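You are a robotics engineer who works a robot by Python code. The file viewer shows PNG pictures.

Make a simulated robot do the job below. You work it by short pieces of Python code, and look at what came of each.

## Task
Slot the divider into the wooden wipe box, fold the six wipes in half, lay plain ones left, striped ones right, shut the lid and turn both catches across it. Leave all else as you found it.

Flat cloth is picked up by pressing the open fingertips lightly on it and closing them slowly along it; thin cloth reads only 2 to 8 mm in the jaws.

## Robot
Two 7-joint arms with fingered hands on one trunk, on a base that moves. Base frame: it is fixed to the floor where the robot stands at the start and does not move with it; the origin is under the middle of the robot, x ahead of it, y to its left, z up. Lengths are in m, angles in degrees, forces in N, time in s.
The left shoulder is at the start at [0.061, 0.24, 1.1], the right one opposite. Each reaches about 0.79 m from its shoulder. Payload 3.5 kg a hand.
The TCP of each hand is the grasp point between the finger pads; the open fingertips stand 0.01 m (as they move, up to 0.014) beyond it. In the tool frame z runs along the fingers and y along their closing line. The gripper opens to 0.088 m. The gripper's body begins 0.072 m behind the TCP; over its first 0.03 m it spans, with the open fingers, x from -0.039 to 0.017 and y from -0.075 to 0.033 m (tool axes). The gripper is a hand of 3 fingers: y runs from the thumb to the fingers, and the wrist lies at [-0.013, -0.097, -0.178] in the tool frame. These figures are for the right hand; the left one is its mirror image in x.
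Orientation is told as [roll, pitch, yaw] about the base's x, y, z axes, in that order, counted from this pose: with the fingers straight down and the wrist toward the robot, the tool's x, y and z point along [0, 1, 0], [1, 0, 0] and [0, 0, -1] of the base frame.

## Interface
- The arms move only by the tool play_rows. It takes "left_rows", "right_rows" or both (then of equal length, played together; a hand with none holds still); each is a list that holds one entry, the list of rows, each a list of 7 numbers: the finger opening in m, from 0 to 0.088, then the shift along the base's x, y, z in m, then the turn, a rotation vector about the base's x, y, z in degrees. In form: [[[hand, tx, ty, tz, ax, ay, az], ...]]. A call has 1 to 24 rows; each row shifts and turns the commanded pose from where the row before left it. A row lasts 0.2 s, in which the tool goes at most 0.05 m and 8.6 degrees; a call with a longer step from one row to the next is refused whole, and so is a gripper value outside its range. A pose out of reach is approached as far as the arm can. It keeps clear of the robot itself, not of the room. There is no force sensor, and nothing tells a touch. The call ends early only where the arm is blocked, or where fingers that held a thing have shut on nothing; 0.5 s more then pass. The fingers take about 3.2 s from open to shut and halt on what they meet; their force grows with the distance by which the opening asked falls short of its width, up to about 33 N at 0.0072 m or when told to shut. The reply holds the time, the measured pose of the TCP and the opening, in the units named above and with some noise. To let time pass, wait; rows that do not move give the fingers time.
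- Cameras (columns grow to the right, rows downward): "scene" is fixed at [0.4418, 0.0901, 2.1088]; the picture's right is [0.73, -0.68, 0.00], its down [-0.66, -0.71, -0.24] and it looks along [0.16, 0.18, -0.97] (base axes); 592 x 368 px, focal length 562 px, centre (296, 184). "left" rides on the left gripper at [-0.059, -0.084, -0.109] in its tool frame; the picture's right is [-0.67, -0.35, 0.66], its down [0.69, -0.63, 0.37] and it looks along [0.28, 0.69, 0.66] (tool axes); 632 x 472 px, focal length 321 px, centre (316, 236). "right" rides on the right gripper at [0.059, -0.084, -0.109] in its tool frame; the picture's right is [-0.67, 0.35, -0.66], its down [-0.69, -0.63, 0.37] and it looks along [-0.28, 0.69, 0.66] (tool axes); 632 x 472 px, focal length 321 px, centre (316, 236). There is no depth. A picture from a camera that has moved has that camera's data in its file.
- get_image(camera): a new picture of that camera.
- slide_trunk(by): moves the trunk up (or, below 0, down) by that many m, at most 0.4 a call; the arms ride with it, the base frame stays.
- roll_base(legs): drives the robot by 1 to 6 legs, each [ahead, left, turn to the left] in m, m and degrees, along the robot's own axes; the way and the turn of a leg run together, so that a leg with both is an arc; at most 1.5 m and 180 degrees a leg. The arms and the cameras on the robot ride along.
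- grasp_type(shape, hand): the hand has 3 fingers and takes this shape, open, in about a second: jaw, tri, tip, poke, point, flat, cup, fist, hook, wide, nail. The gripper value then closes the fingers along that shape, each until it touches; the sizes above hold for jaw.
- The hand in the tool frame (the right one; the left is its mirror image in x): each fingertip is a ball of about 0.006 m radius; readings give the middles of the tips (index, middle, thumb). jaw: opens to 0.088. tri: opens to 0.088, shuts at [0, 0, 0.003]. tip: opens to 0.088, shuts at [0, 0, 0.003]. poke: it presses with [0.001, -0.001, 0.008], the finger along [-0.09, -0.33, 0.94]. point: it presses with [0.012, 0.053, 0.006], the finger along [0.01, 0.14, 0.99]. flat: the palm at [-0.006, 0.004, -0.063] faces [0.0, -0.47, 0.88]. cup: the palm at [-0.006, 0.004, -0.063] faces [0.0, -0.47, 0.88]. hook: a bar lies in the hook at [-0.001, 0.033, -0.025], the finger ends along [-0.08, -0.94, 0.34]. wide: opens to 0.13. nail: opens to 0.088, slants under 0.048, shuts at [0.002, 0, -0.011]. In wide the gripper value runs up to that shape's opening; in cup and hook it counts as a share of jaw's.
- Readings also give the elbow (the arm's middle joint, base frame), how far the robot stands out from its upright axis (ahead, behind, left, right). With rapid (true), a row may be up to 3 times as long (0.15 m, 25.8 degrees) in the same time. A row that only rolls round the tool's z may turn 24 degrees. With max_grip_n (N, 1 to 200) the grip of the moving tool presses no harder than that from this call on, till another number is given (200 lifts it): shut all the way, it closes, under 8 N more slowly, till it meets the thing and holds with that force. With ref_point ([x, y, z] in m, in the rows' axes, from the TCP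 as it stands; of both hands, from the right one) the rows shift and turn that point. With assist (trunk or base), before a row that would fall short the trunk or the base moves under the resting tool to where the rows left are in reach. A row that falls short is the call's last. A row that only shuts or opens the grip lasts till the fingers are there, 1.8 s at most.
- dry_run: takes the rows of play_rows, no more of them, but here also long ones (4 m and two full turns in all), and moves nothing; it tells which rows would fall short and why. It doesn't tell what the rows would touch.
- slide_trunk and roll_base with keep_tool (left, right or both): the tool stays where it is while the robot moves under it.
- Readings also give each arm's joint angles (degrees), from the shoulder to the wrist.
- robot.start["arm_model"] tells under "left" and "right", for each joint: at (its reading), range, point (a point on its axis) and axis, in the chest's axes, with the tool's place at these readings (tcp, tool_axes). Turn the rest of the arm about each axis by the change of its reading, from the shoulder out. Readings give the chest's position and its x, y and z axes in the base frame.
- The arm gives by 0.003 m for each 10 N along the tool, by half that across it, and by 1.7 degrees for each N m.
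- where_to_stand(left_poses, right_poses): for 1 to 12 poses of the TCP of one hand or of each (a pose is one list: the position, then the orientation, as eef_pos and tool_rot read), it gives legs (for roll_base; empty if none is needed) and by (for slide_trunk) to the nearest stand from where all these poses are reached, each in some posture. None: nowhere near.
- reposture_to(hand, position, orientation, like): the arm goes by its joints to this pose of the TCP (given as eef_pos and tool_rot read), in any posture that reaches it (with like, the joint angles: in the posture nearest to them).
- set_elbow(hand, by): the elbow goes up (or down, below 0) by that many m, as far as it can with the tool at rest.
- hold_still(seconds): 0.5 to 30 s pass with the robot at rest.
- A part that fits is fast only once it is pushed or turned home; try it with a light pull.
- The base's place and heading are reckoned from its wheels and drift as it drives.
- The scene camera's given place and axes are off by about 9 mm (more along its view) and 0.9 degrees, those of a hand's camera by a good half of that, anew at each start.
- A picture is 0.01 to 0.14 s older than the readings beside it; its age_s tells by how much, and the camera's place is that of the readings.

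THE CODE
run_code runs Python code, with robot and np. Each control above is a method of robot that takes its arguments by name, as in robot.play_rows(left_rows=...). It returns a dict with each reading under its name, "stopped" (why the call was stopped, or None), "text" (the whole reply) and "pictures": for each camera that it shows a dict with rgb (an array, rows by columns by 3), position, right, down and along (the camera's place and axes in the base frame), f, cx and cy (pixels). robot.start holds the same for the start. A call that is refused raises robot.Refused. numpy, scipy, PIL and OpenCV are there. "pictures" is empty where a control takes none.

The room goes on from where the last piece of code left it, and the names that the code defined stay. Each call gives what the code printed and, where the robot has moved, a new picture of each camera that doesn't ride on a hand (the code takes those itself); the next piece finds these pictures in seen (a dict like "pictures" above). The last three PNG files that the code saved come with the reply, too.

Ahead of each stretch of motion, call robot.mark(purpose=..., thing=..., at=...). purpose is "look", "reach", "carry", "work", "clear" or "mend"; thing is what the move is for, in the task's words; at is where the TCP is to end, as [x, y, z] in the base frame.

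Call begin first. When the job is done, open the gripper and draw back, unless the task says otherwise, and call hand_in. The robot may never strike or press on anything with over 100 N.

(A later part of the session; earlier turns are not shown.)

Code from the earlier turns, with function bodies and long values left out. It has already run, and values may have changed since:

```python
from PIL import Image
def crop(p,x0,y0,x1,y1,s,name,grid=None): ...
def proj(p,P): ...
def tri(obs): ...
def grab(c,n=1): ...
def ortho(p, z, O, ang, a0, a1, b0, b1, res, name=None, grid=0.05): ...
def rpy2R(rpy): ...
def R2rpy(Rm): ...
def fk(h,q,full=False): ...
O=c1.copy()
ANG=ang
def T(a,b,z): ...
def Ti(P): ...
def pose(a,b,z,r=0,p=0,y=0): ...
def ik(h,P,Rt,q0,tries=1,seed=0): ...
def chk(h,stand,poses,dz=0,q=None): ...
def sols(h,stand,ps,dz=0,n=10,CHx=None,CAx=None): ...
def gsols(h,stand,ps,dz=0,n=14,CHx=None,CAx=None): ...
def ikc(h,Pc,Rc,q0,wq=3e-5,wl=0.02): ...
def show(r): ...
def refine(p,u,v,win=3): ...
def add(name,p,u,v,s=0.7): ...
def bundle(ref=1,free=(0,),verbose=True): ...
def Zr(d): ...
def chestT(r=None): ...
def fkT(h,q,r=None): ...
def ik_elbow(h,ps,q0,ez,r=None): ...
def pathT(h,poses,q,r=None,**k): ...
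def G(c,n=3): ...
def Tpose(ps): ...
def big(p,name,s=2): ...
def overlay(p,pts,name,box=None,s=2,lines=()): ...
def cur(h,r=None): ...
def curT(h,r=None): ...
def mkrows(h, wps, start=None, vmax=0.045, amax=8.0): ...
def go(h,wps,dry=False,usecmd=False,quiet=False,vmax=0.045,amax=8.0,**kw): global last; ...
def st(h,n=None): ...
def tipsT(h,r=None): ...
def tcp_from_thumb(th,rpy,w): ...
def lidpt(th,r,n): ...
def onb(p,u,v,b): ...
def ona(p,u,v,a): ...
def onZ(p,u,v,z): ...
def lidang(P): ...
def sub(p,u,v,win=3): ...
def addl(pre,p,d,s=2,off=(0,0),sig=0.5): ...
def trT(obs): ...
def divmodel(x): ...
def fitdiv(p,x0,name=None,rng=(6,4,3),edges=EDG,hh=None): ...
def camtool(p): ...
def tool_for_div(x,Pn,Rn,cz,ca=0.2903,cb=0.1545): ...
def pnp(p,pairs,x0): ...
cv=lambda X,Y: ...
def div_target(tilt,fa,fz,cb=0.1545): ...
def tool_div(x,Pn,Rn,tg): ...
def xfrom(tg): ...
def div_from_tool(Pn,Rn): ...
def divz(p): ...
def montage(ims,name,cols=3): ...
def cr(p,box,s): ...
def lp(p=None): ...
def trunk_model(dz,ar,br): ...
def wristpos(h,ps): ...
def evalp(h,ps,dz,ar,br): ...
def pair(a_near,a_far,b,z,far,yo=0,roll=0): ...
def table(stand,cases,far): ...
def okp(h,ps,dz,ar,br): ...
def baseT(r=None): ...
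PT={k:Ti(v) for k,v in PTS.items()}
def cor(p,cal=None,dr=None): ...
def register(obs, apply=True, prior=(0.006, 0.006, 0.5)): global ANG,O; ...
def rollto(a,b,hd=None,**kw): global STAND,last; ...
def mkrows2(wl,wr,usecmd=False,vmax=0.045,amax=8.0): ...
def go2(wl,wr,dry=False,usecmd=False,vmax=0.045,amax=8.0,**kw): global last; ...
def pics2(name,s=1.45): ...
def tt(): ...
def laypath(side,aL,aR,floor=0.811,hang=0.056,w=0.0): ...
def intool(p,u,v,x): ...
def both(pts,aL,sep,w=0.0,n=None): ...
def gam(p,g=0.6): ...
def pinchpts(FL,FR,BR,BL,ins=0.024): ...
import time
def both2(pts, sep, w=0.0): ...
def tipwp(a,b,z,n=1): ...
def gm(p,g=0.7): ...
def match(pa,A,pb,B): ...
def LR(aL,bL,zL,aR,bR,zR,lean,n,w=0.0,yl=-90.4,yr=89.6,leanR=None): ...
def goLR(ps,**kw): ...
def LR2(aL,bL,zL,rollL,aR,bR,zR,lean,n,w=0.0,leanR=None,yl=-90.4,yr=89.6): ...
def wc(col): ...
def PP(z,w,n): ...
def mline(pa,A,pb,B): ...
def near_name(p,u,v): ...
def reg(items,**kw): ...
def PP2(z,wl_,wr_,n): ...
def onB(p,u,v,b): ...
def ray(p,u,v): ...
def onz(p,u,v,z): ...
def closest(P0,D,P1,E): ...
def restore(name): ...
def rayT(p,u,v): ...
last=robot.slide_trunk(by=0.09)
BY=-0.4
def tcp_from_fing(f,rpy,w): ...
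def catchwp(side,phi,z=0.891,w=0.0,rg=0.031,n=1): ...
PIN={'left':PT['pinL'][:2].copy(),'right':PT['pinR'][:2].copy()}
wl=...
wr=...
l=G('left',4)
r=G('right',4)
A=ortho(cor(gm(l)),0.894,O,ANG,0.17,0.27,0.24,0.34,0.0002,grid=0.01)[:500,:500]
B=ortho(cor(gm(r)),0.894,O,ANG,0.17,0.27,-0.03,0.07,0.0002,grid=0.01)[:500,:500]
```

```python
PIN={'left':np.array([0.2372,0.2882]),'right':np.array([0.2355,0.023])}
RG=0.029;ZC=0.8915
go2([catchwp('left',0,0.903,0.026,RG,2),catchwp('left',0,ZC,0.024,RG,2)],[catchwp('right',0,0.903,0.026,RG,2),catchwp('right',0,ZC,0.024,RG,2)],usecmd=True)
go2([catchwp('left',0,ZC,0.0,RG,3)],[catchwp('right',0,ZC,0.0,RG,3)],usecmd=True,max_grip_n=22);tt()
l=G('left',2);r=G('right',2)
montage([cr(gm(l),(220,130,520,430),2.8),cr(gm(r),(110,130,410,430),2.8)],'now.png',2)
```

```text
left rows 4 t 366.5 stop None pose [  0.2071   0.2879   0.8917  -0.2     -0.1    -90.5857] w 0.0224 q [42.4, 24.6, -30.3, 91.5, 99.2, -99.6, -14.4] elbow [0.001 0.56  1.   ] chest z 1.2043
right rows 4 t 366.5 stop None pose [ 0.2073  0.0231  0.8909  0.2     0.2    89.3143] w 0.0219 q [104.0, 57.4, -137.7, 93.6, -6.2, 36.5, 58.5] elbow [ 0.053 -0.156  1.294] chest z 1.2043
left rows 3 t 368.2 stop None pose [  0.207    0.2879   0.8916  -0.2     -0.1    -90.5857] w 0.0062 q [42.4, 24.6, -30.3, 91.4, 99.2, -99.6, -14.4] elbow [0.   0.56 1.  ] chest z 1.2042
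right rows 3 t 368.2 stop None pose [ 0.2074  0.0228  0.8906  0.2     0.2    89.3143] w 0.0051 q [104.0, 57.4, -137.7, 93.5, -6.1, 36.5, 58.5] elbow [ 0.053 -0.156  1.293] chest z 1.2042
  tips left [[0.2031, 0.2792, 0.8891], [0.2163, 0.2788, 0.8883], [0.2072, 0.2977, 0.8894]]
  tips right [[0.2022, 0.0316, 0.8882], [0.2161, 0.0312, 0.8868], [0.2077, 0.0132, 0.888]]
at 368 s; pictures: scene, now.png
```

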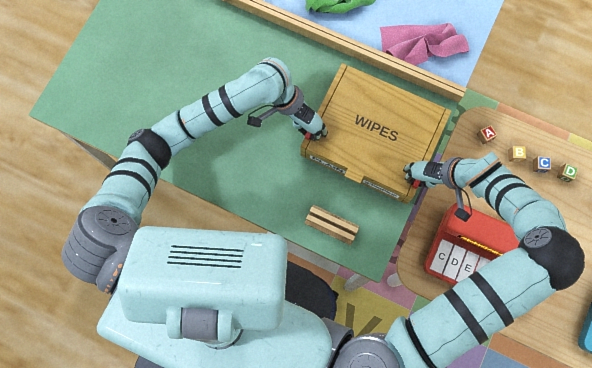

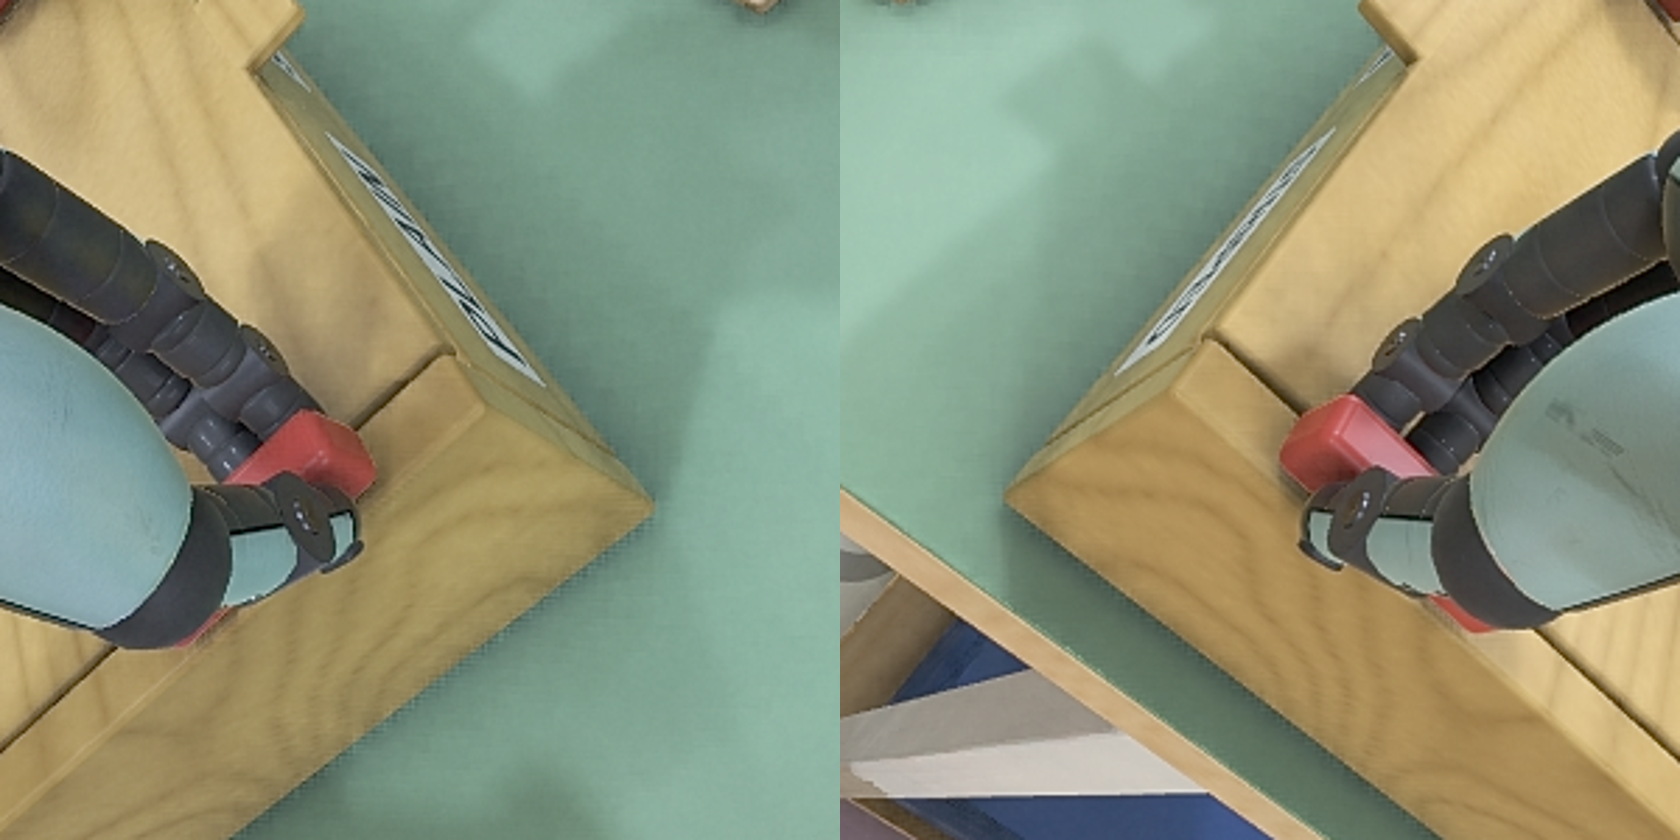

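```python
s0=G('scene',4)
robot.mark(purpose='work',thing='turn both catches across the lid',at=list(T(*catchwp('right',90,ZC,0,RG)[:3])))
phis=[4,10,17,24,31,38,45]
go2([catchwp('left',p,ZC,0,RG) for p in phis],[catchwp('right',p,ZC+0.0005,0,RG) for p in phis],usecmd=True);tt()
l=G('left',2);r=G('right',2);s=G('scene',4)
montage([cr(gm(l),(200,60,560,420),2.3),cr(gm(r),(70,60,430,420),2.3)],'now.png',2)
montage([cr(gm(s0),(285,50,465,215),4.5),cr(gm(s),(285,50,465,215),4.5)],'s.png',2)
```

```text
left rows 7 t 370.3 stop None pose [  0.2163   0.2677   0.8916  -0.1      0.     -45.1857] w 0.0057 q [35.4, 19.4, -31.9, 104.8, 61.6, -94.4, 33.1] elbow [-0.031  0.541  0.968] chest z 1.2047
right rows 7 t 370.3 stop None pose [ 0.216   0.0429  0.8907 -0.1     0.4    44.1143] w 0.0046 q [103.5, 61.7, -132.9, 111.1, 19.7, -12.3, 92.3] elbow [ 0.041 -0.173  1.296] chest z 1.2047
  tips left [[0.2198, 0.2595, 0.8879], [0.2293, 0.2679, 0.8883], [0.2093, 0.2749, 0.8901]]
  tips right [[0.219, 0.0527, 0.8879], [0.2282, 0.0426, 0.887], [0.2095, 0.0359, 0.8882]]
at 370 s; pictures: scene, now.png, s.png
```

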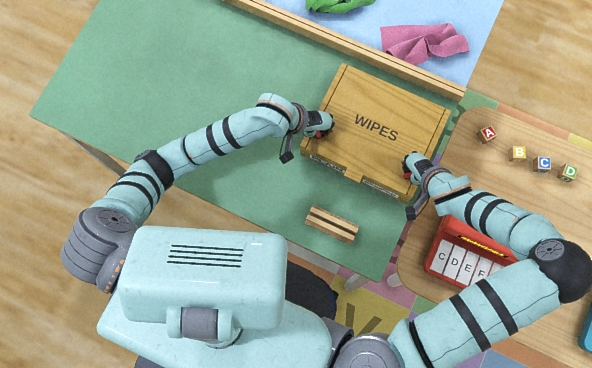

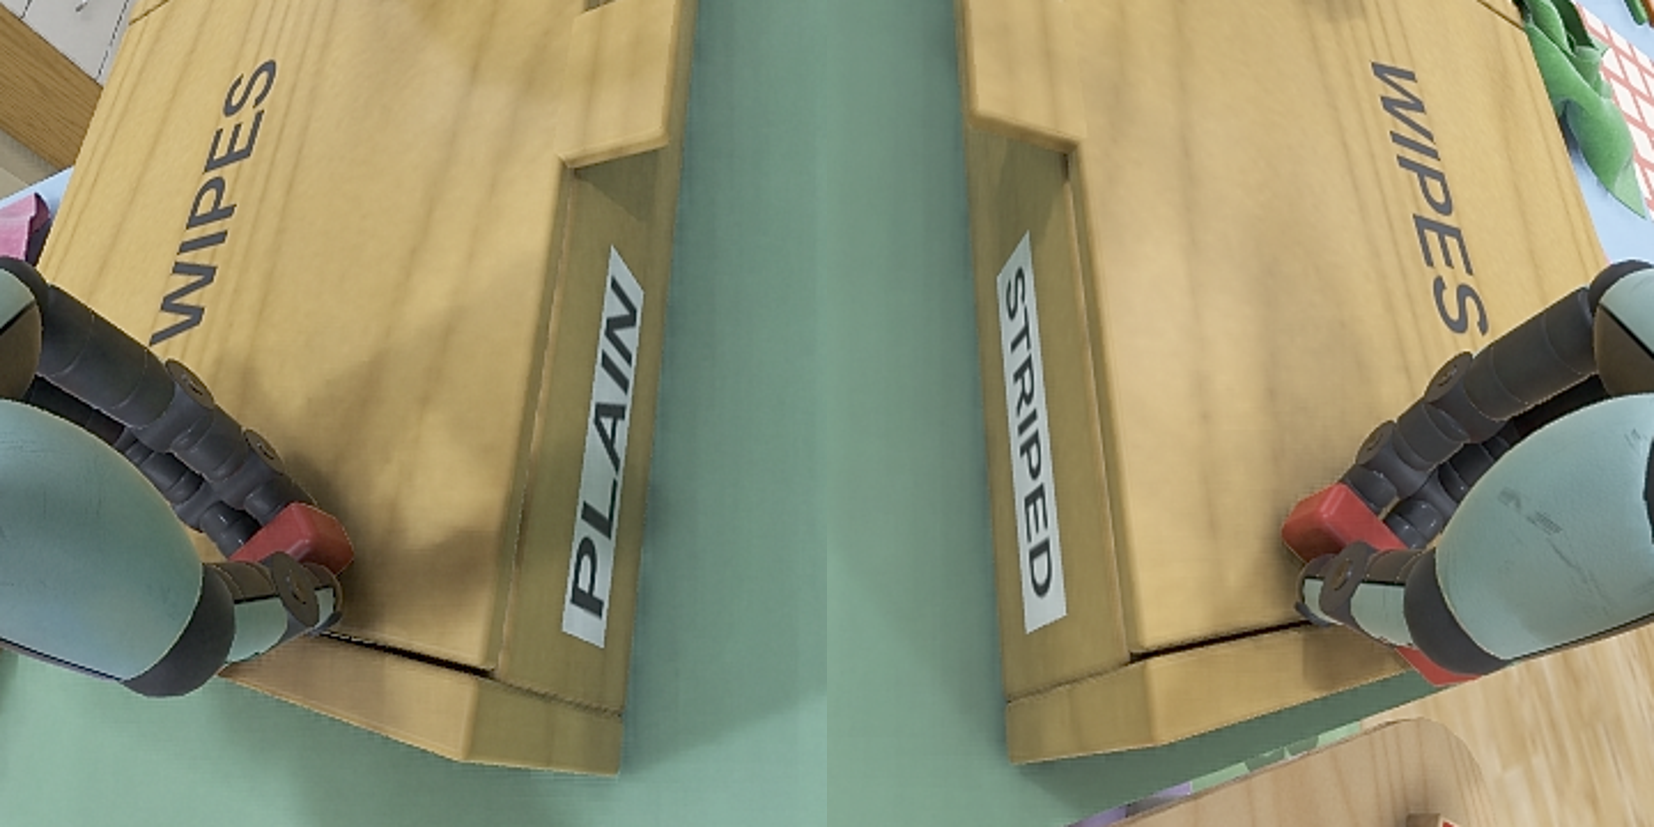

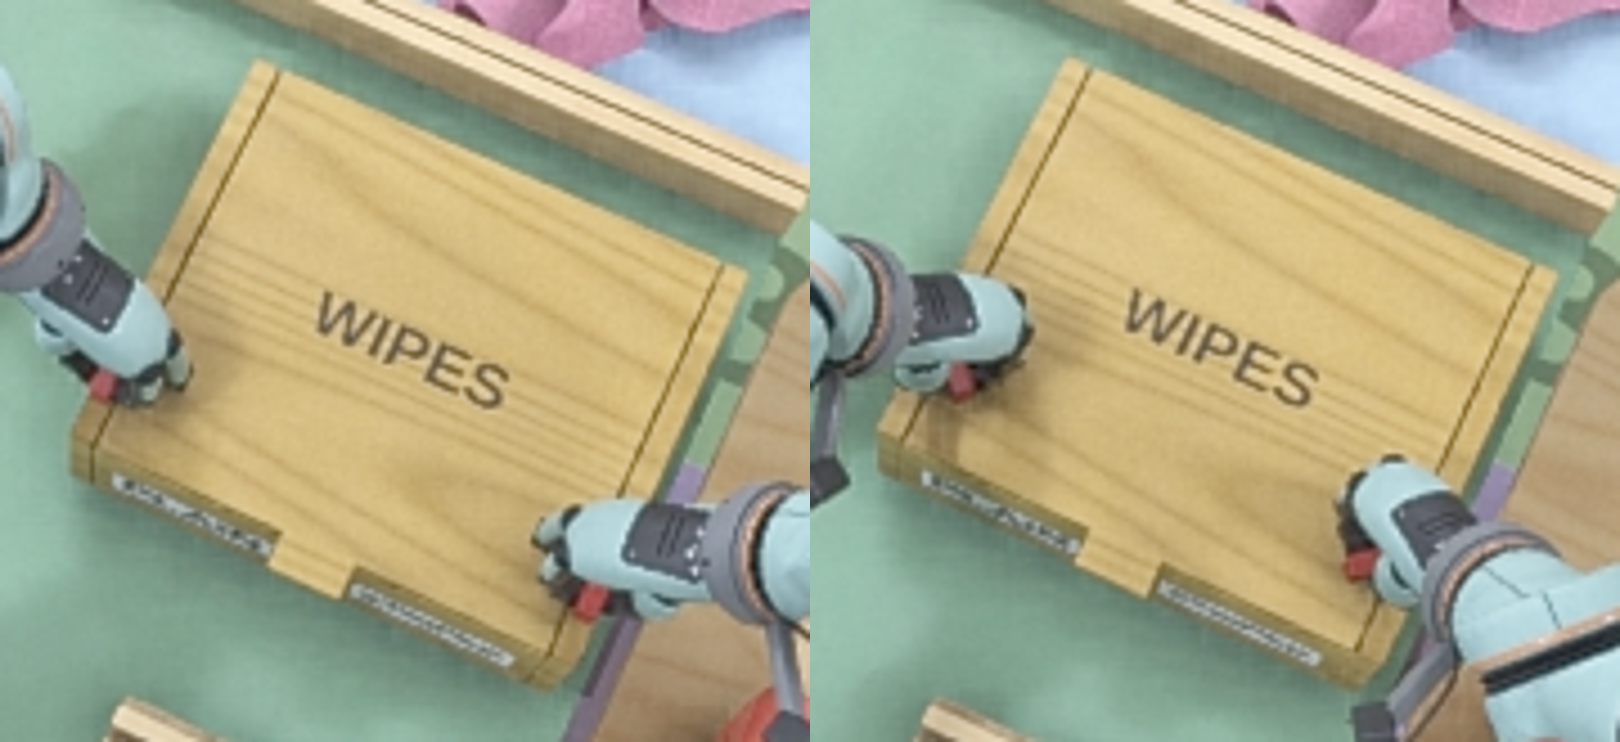

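```python
PIN={'left':np.array([0.2378,0.2884]),'right':np.array([0.2361,0.0232])}
phis=[52,59,66,73,80,86,90.5]
WL=[catchwp('left',p,ZC,0,RG) for p in phis];WR=[catchwp('right',p,ZC+0.0005,0,RG) for p in phis]
if go2(WL,WR,dry=True,usecmd=True):
    go2(WL,WR,usecmd=True);tt()
    l=G('left',2);r=G('right',2);s=G('scene',4)
    montage([cr(gm(l),(200,60,560,420),2.3),cr(gm(r),(70,60,430,420),2.3)],'now.png',2)
    montage([cr(gm(s0),(285,50,465,215),4.5),cr(gm(s),(285,50,465,215),4.5)],'s.png',2)
```

```text
7 ['every row is in reach']
left rows 7 t 372.2 stop None pose [ 0.2368  0.2591  0.8917 -0.2     0.      0.3143] w 0.0057 q [39.7, 11.7, -39.3, 100.8, 41.4, -114.4, 88.9] elbow [-0.015  0.494  0.97 ] chest z 1.2043
right rows 7 t 372.2 stop None pose [ 0.2352  0.0506  0.8906 -0.2     0.5    -1.0857] w 0.0046 q [99.8, 54.8, -123.0, 114.5, 49.8, -57.2, 129.2] elbow [ 0.064 -0.145  1.277] chest z 1.2043
  tips left [[0.2451, 0.2559, 0.888], [0.2457, 0.2686, 0.8884], [0.2265, 0.2607, 0.8896]]
  tips right [[0.2431, 0.0547, 0.8873], [0.2436, 0.0418, 0.8869], [0.2251, 0.0494, 0.8881]]
at 372 s; pictures: scene, now.png, s.png
```

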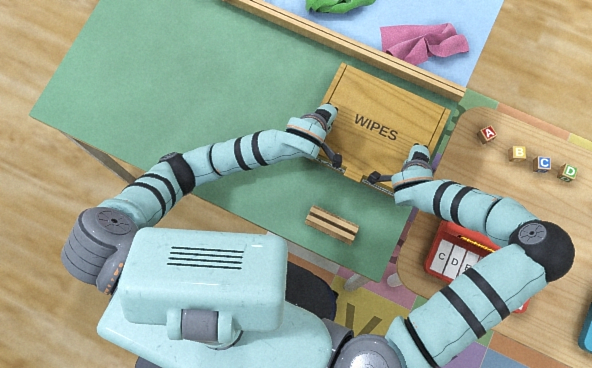

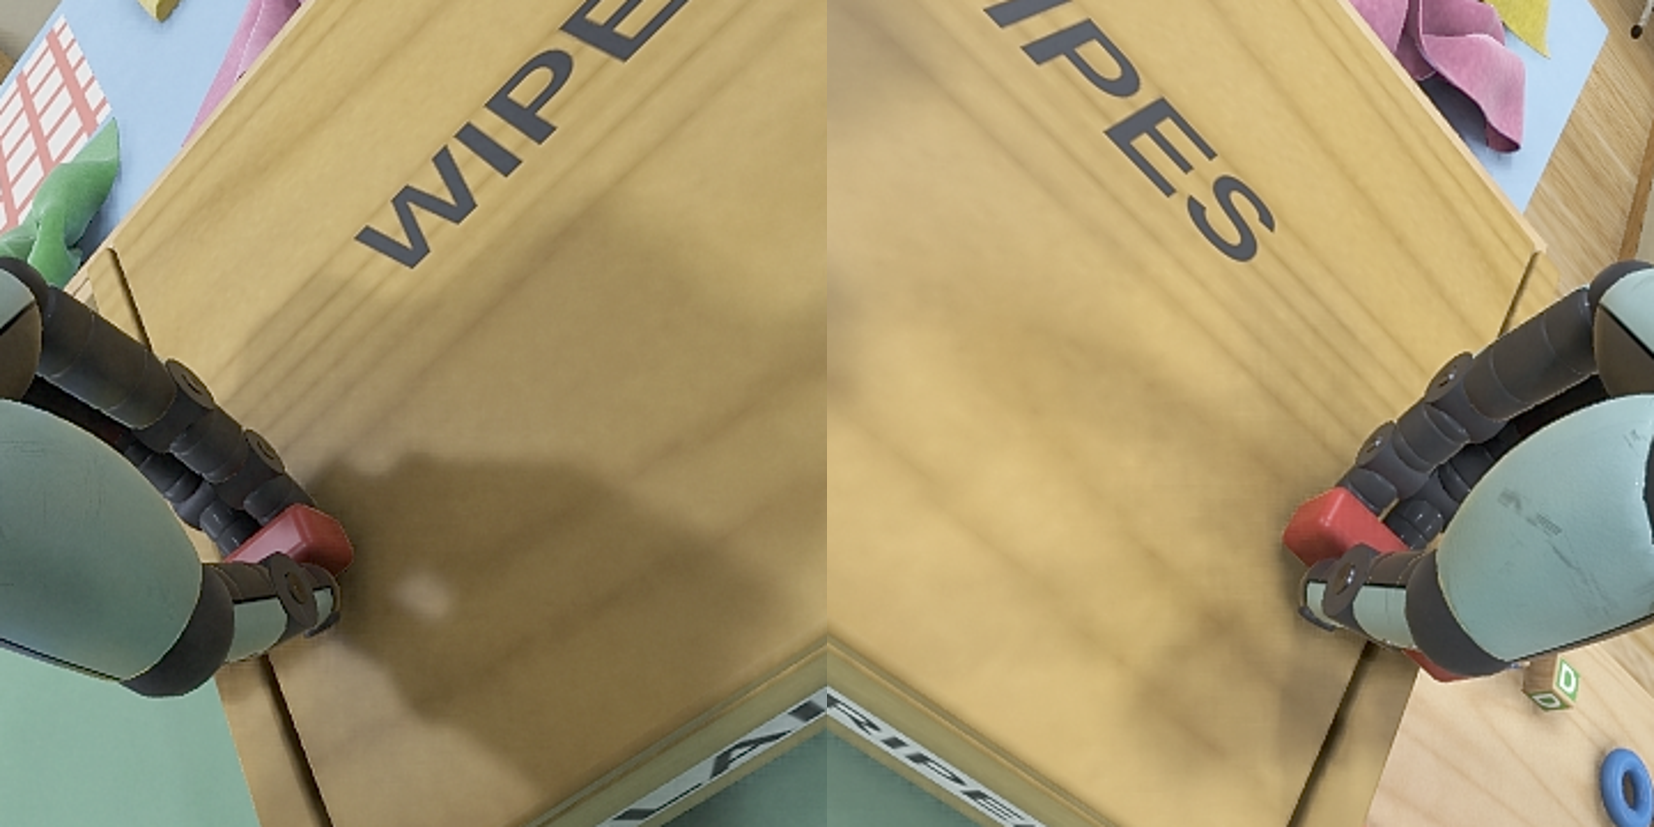

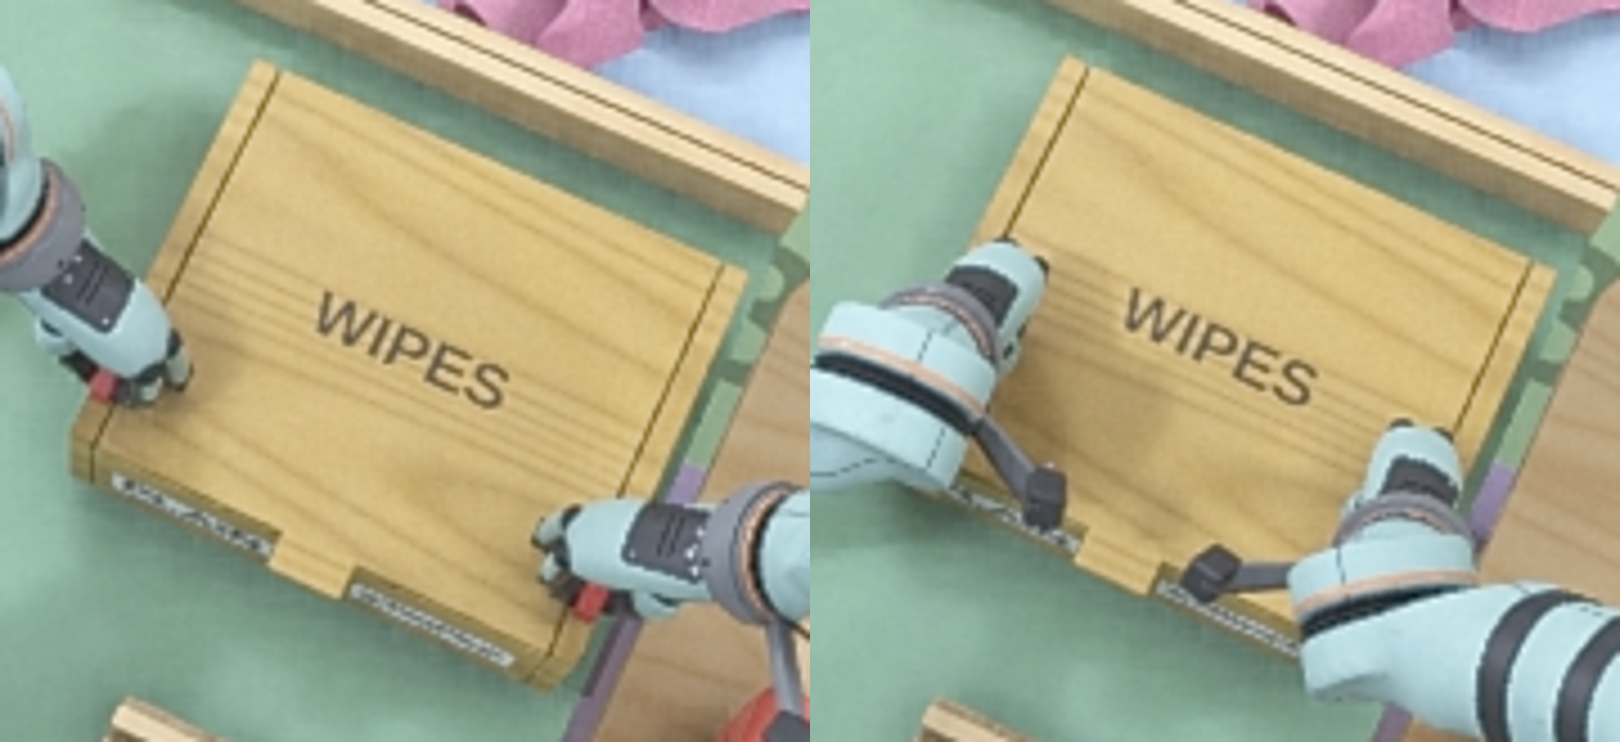

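```python
A=ortho(cor(gm(l)),0.894,O,ANG,0.20,0.28,0.225,0.305,0.00012,grid=0.01)[:660,:660];B=ortho(cor(gm(r)),0.894,O,ANG,0.20,0.28,0.005,0.085,0.00012,grid=0.01)[:660,:660]
montage([A,B],'s.png',2)
```

```text
at 372 s; pictures: s.png
```

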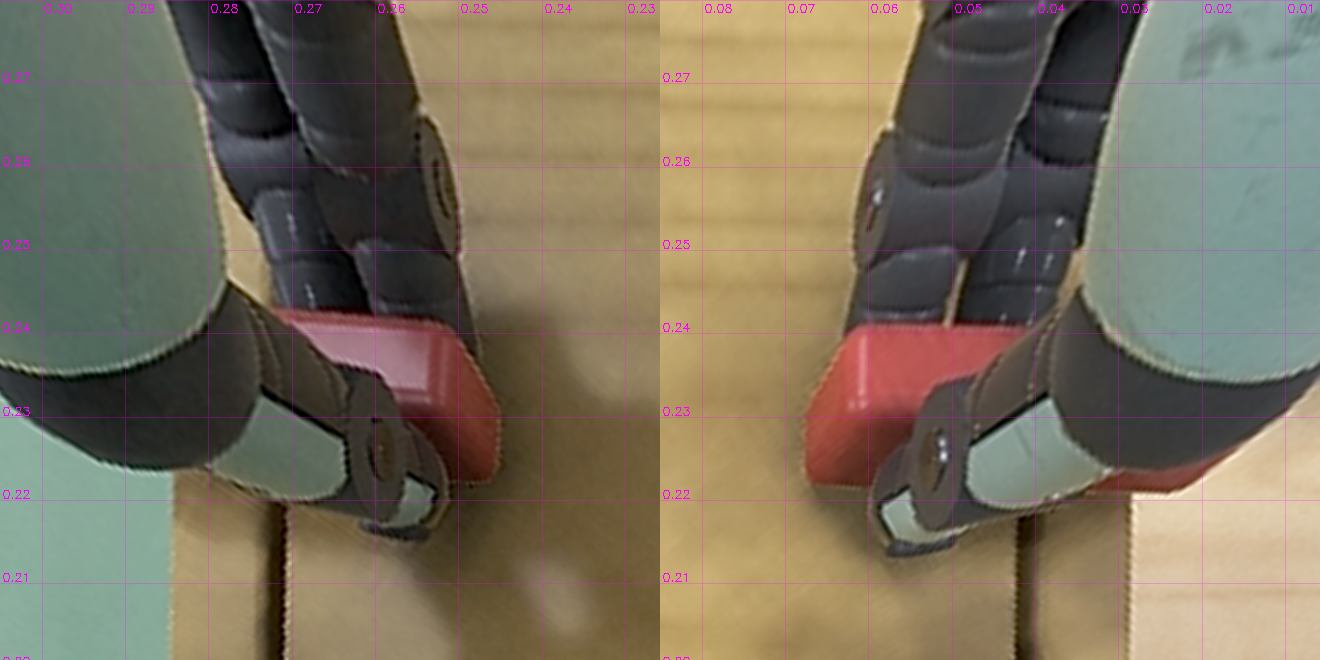

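```python
go('left',[catchwp('left',95,ZC,0,RG,2)],usecmd=True)
l=G('left',2)
A=ortho(cor(gm(l)),0.894,O,ANG,0.20,0.28,0.225,0.305,0.00012,grid=0.01)[:660,:660]
Image.fromarray(A).save('a.png');tt()
```

```text
left rows 2 t 373.0 stop None pose [0.239  0.2595 0.8916 0.1    0.     4.4143] w 0.0054 q [41.7, 12.2, -41.4, 99.4, 42.8, -117.1, 95.9] elbow [-0.008  0.494  0.977] chest z 1.2049
  tips left [[0.2475, 0.2569, 0.8879], [0.2472, 0.2696, 0.8883], [0.2291, 0.2594, 0.8899]]
  tips right [[0.2437, 0.0552, 0.8873], [0.2442, 0.0423, 0.8869], [0.2257, 0.0499, 0.8881]]
at 373 s; pictures: scene, a.png
```

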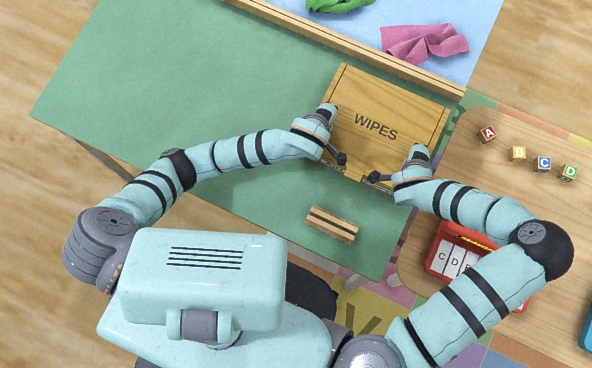

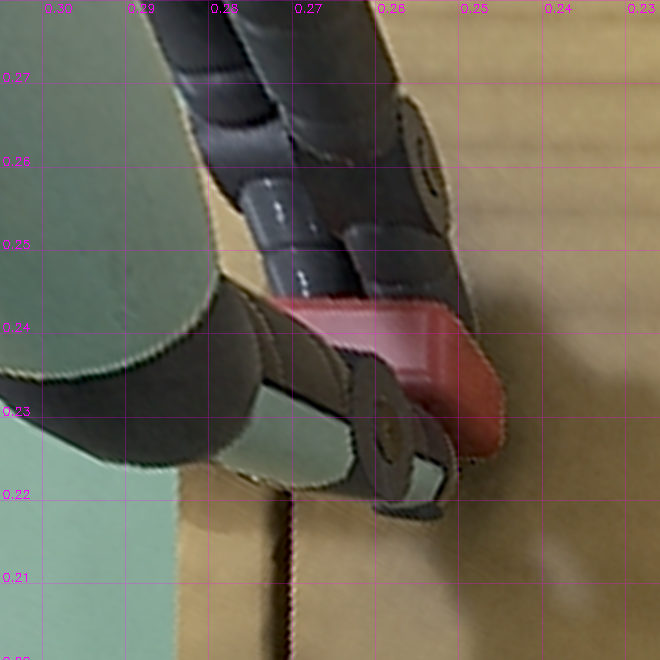

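```python
cl=catchwp('left',95,ZC,0,RG);cr_=catchwp('right',90.5,ZC+0.0005,0,RG)
WL=[(*cl[:6],0.03,4),(cl[0],cl[1],0.925,0,0,cl[5],0.04,2),(0.21,0.29,0.985,0,-2,-5,0.07,3),(0.15,0.36,1.03,0,-5,-15,0.088,4)]
WR=[(*cr_[:6],0.03,4),(cr_[0],cr_[1],0.925,0,0,cr_[5],0.04,2),(0.21,0.035,0.985,0,-2,5,0.07,3),(0.15,-0.01,1.03,0,-5,15,0.088,4)]
if go2(WL,WR,dry=True,usecmd=True):
    robot.mark(purpose='clear',thing='both catches',at=list(T(0.15,-0.01,1.03)))
    go2(WL,WR,usecmd=True,max_grip_n=200)
    time.sleep(1.0)
    l=G('left',3);r=G('right',3);s=G('scene',6)
    montage([cr(gm(l),(0,0,632,472),1.45),cr(gm(r),(0,0,632,472),1.45)],'now.png',2)
    montage([ortho(cor(gm(p,0.9)),0.89,O,ANG,0.13,0.43,0.0,0.31,0.0005)[:600,:620] for p in (s,l,r)],'s.png',3)
```

```text
13 ['every row is in reach']
left rows 13 t 377.9 stop None pose [  0.1483   0.3606   1.0316  -0.2     -5.     -14.8857] w 0.0824 q [37.7, 30.5, -22.7, 139.8, 85.7, -143.6, 98.0] elbow [-0.02   0.596  0.998] chest z 1.2041
right rows 13 t 377.9 stop None pose [ 0.1501 -0.0091  1.0302 -0.1    -4.6    14.8143] w 0.0834 q [116.5, 94.4, -123.9, 142.0, 57.2, -50.1, 91.0] elbow [-0.098 -0.263  1.33 ] chest z 1.2041
at 378 s; pictures: scene, now.png, s.png
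```

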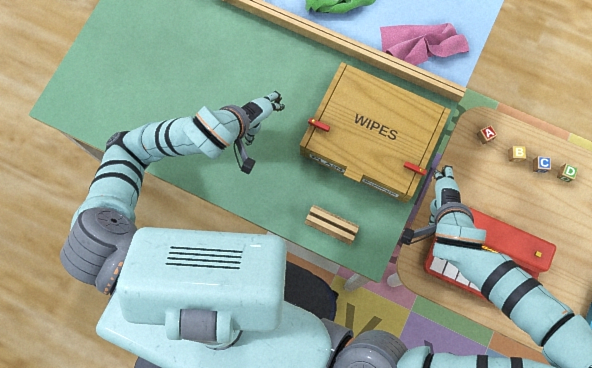

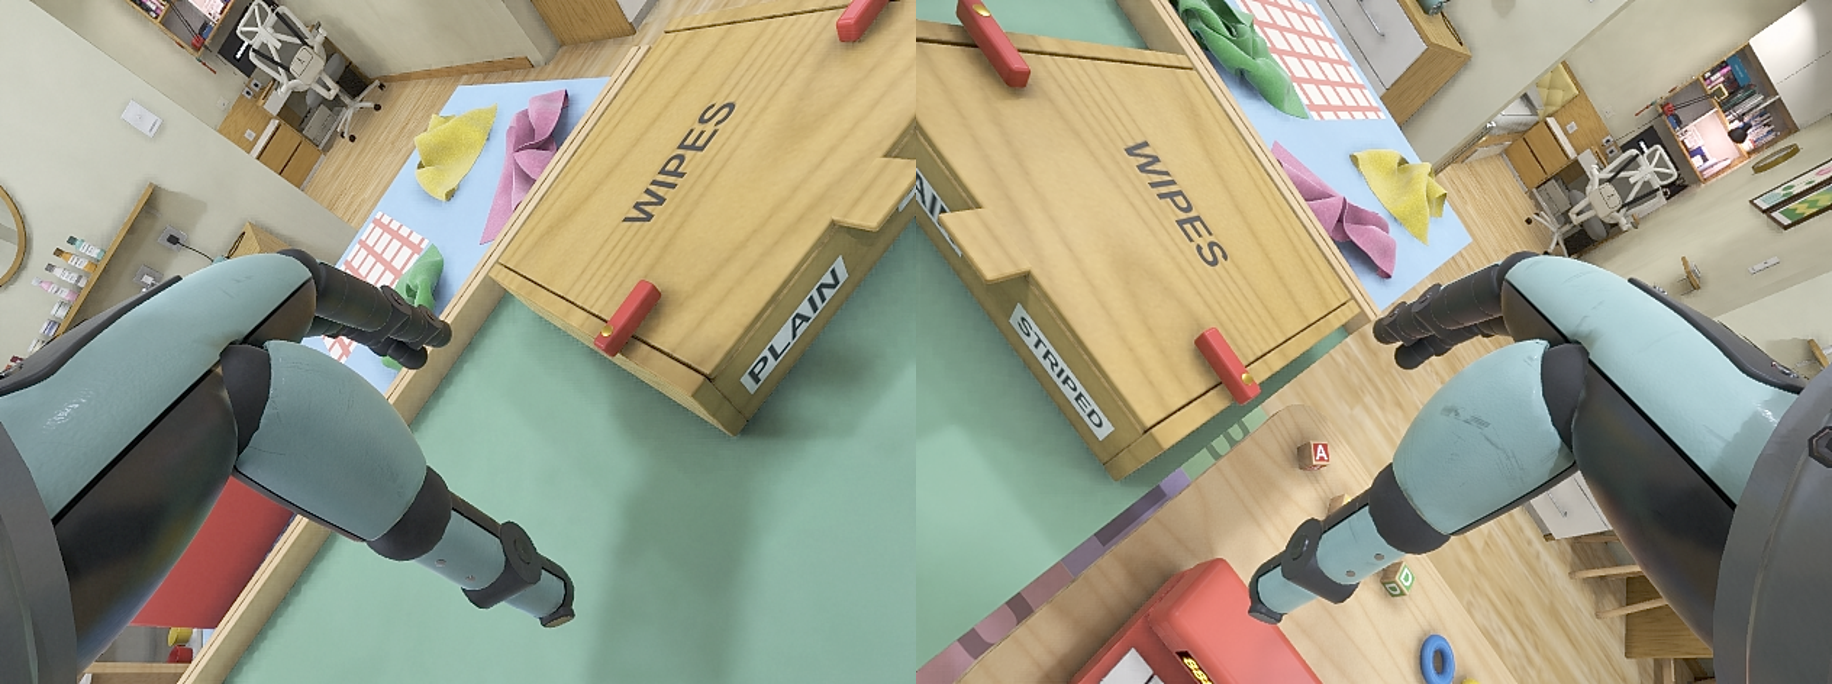

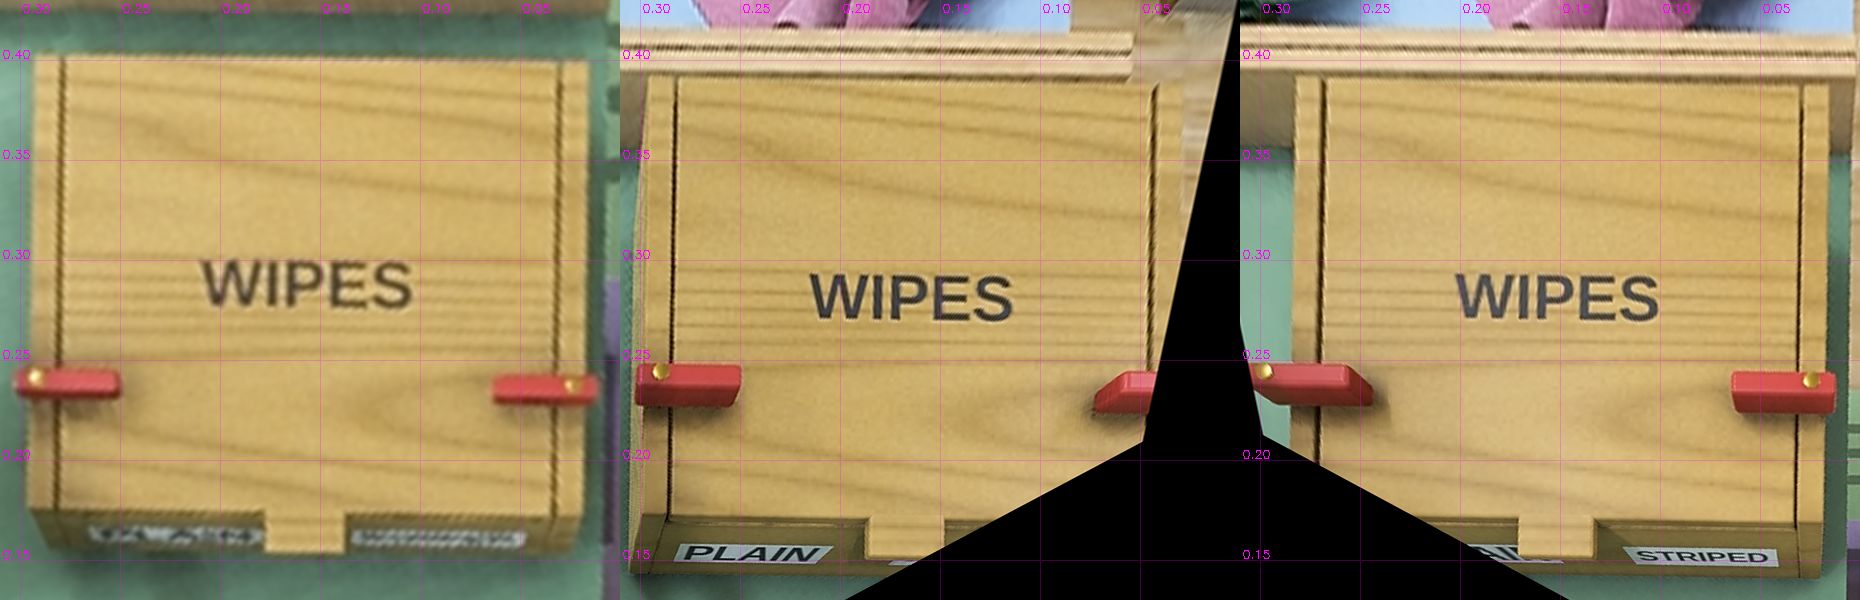

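```python
p0=robot.start['pictures']['scene']
montage([cr(p0,(0,0,592,368),1.55),cr(s,(0,0,592,368),1.55)],'s.png',2)
```

```text
at 378 s; pictures: s.png
```

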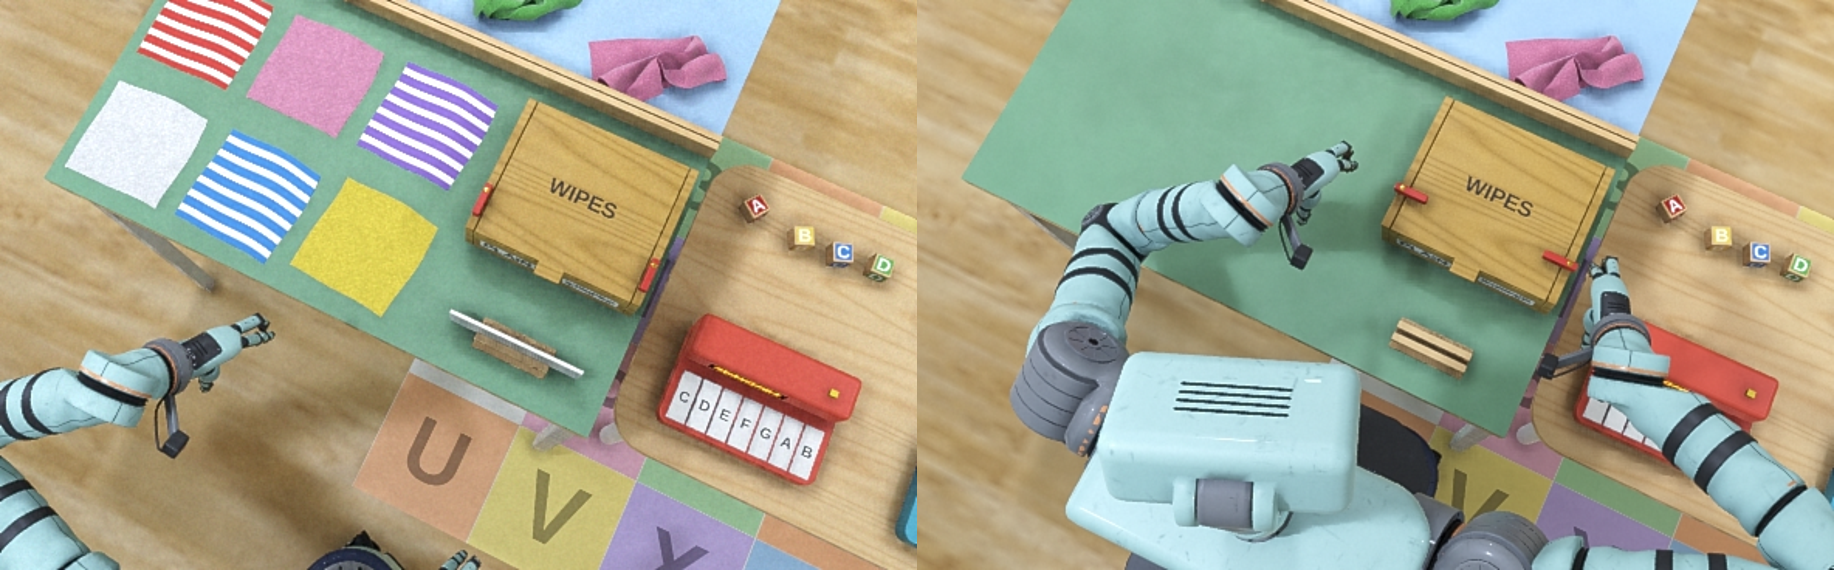

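Request:
hand_in()

```text
Handed in.
```

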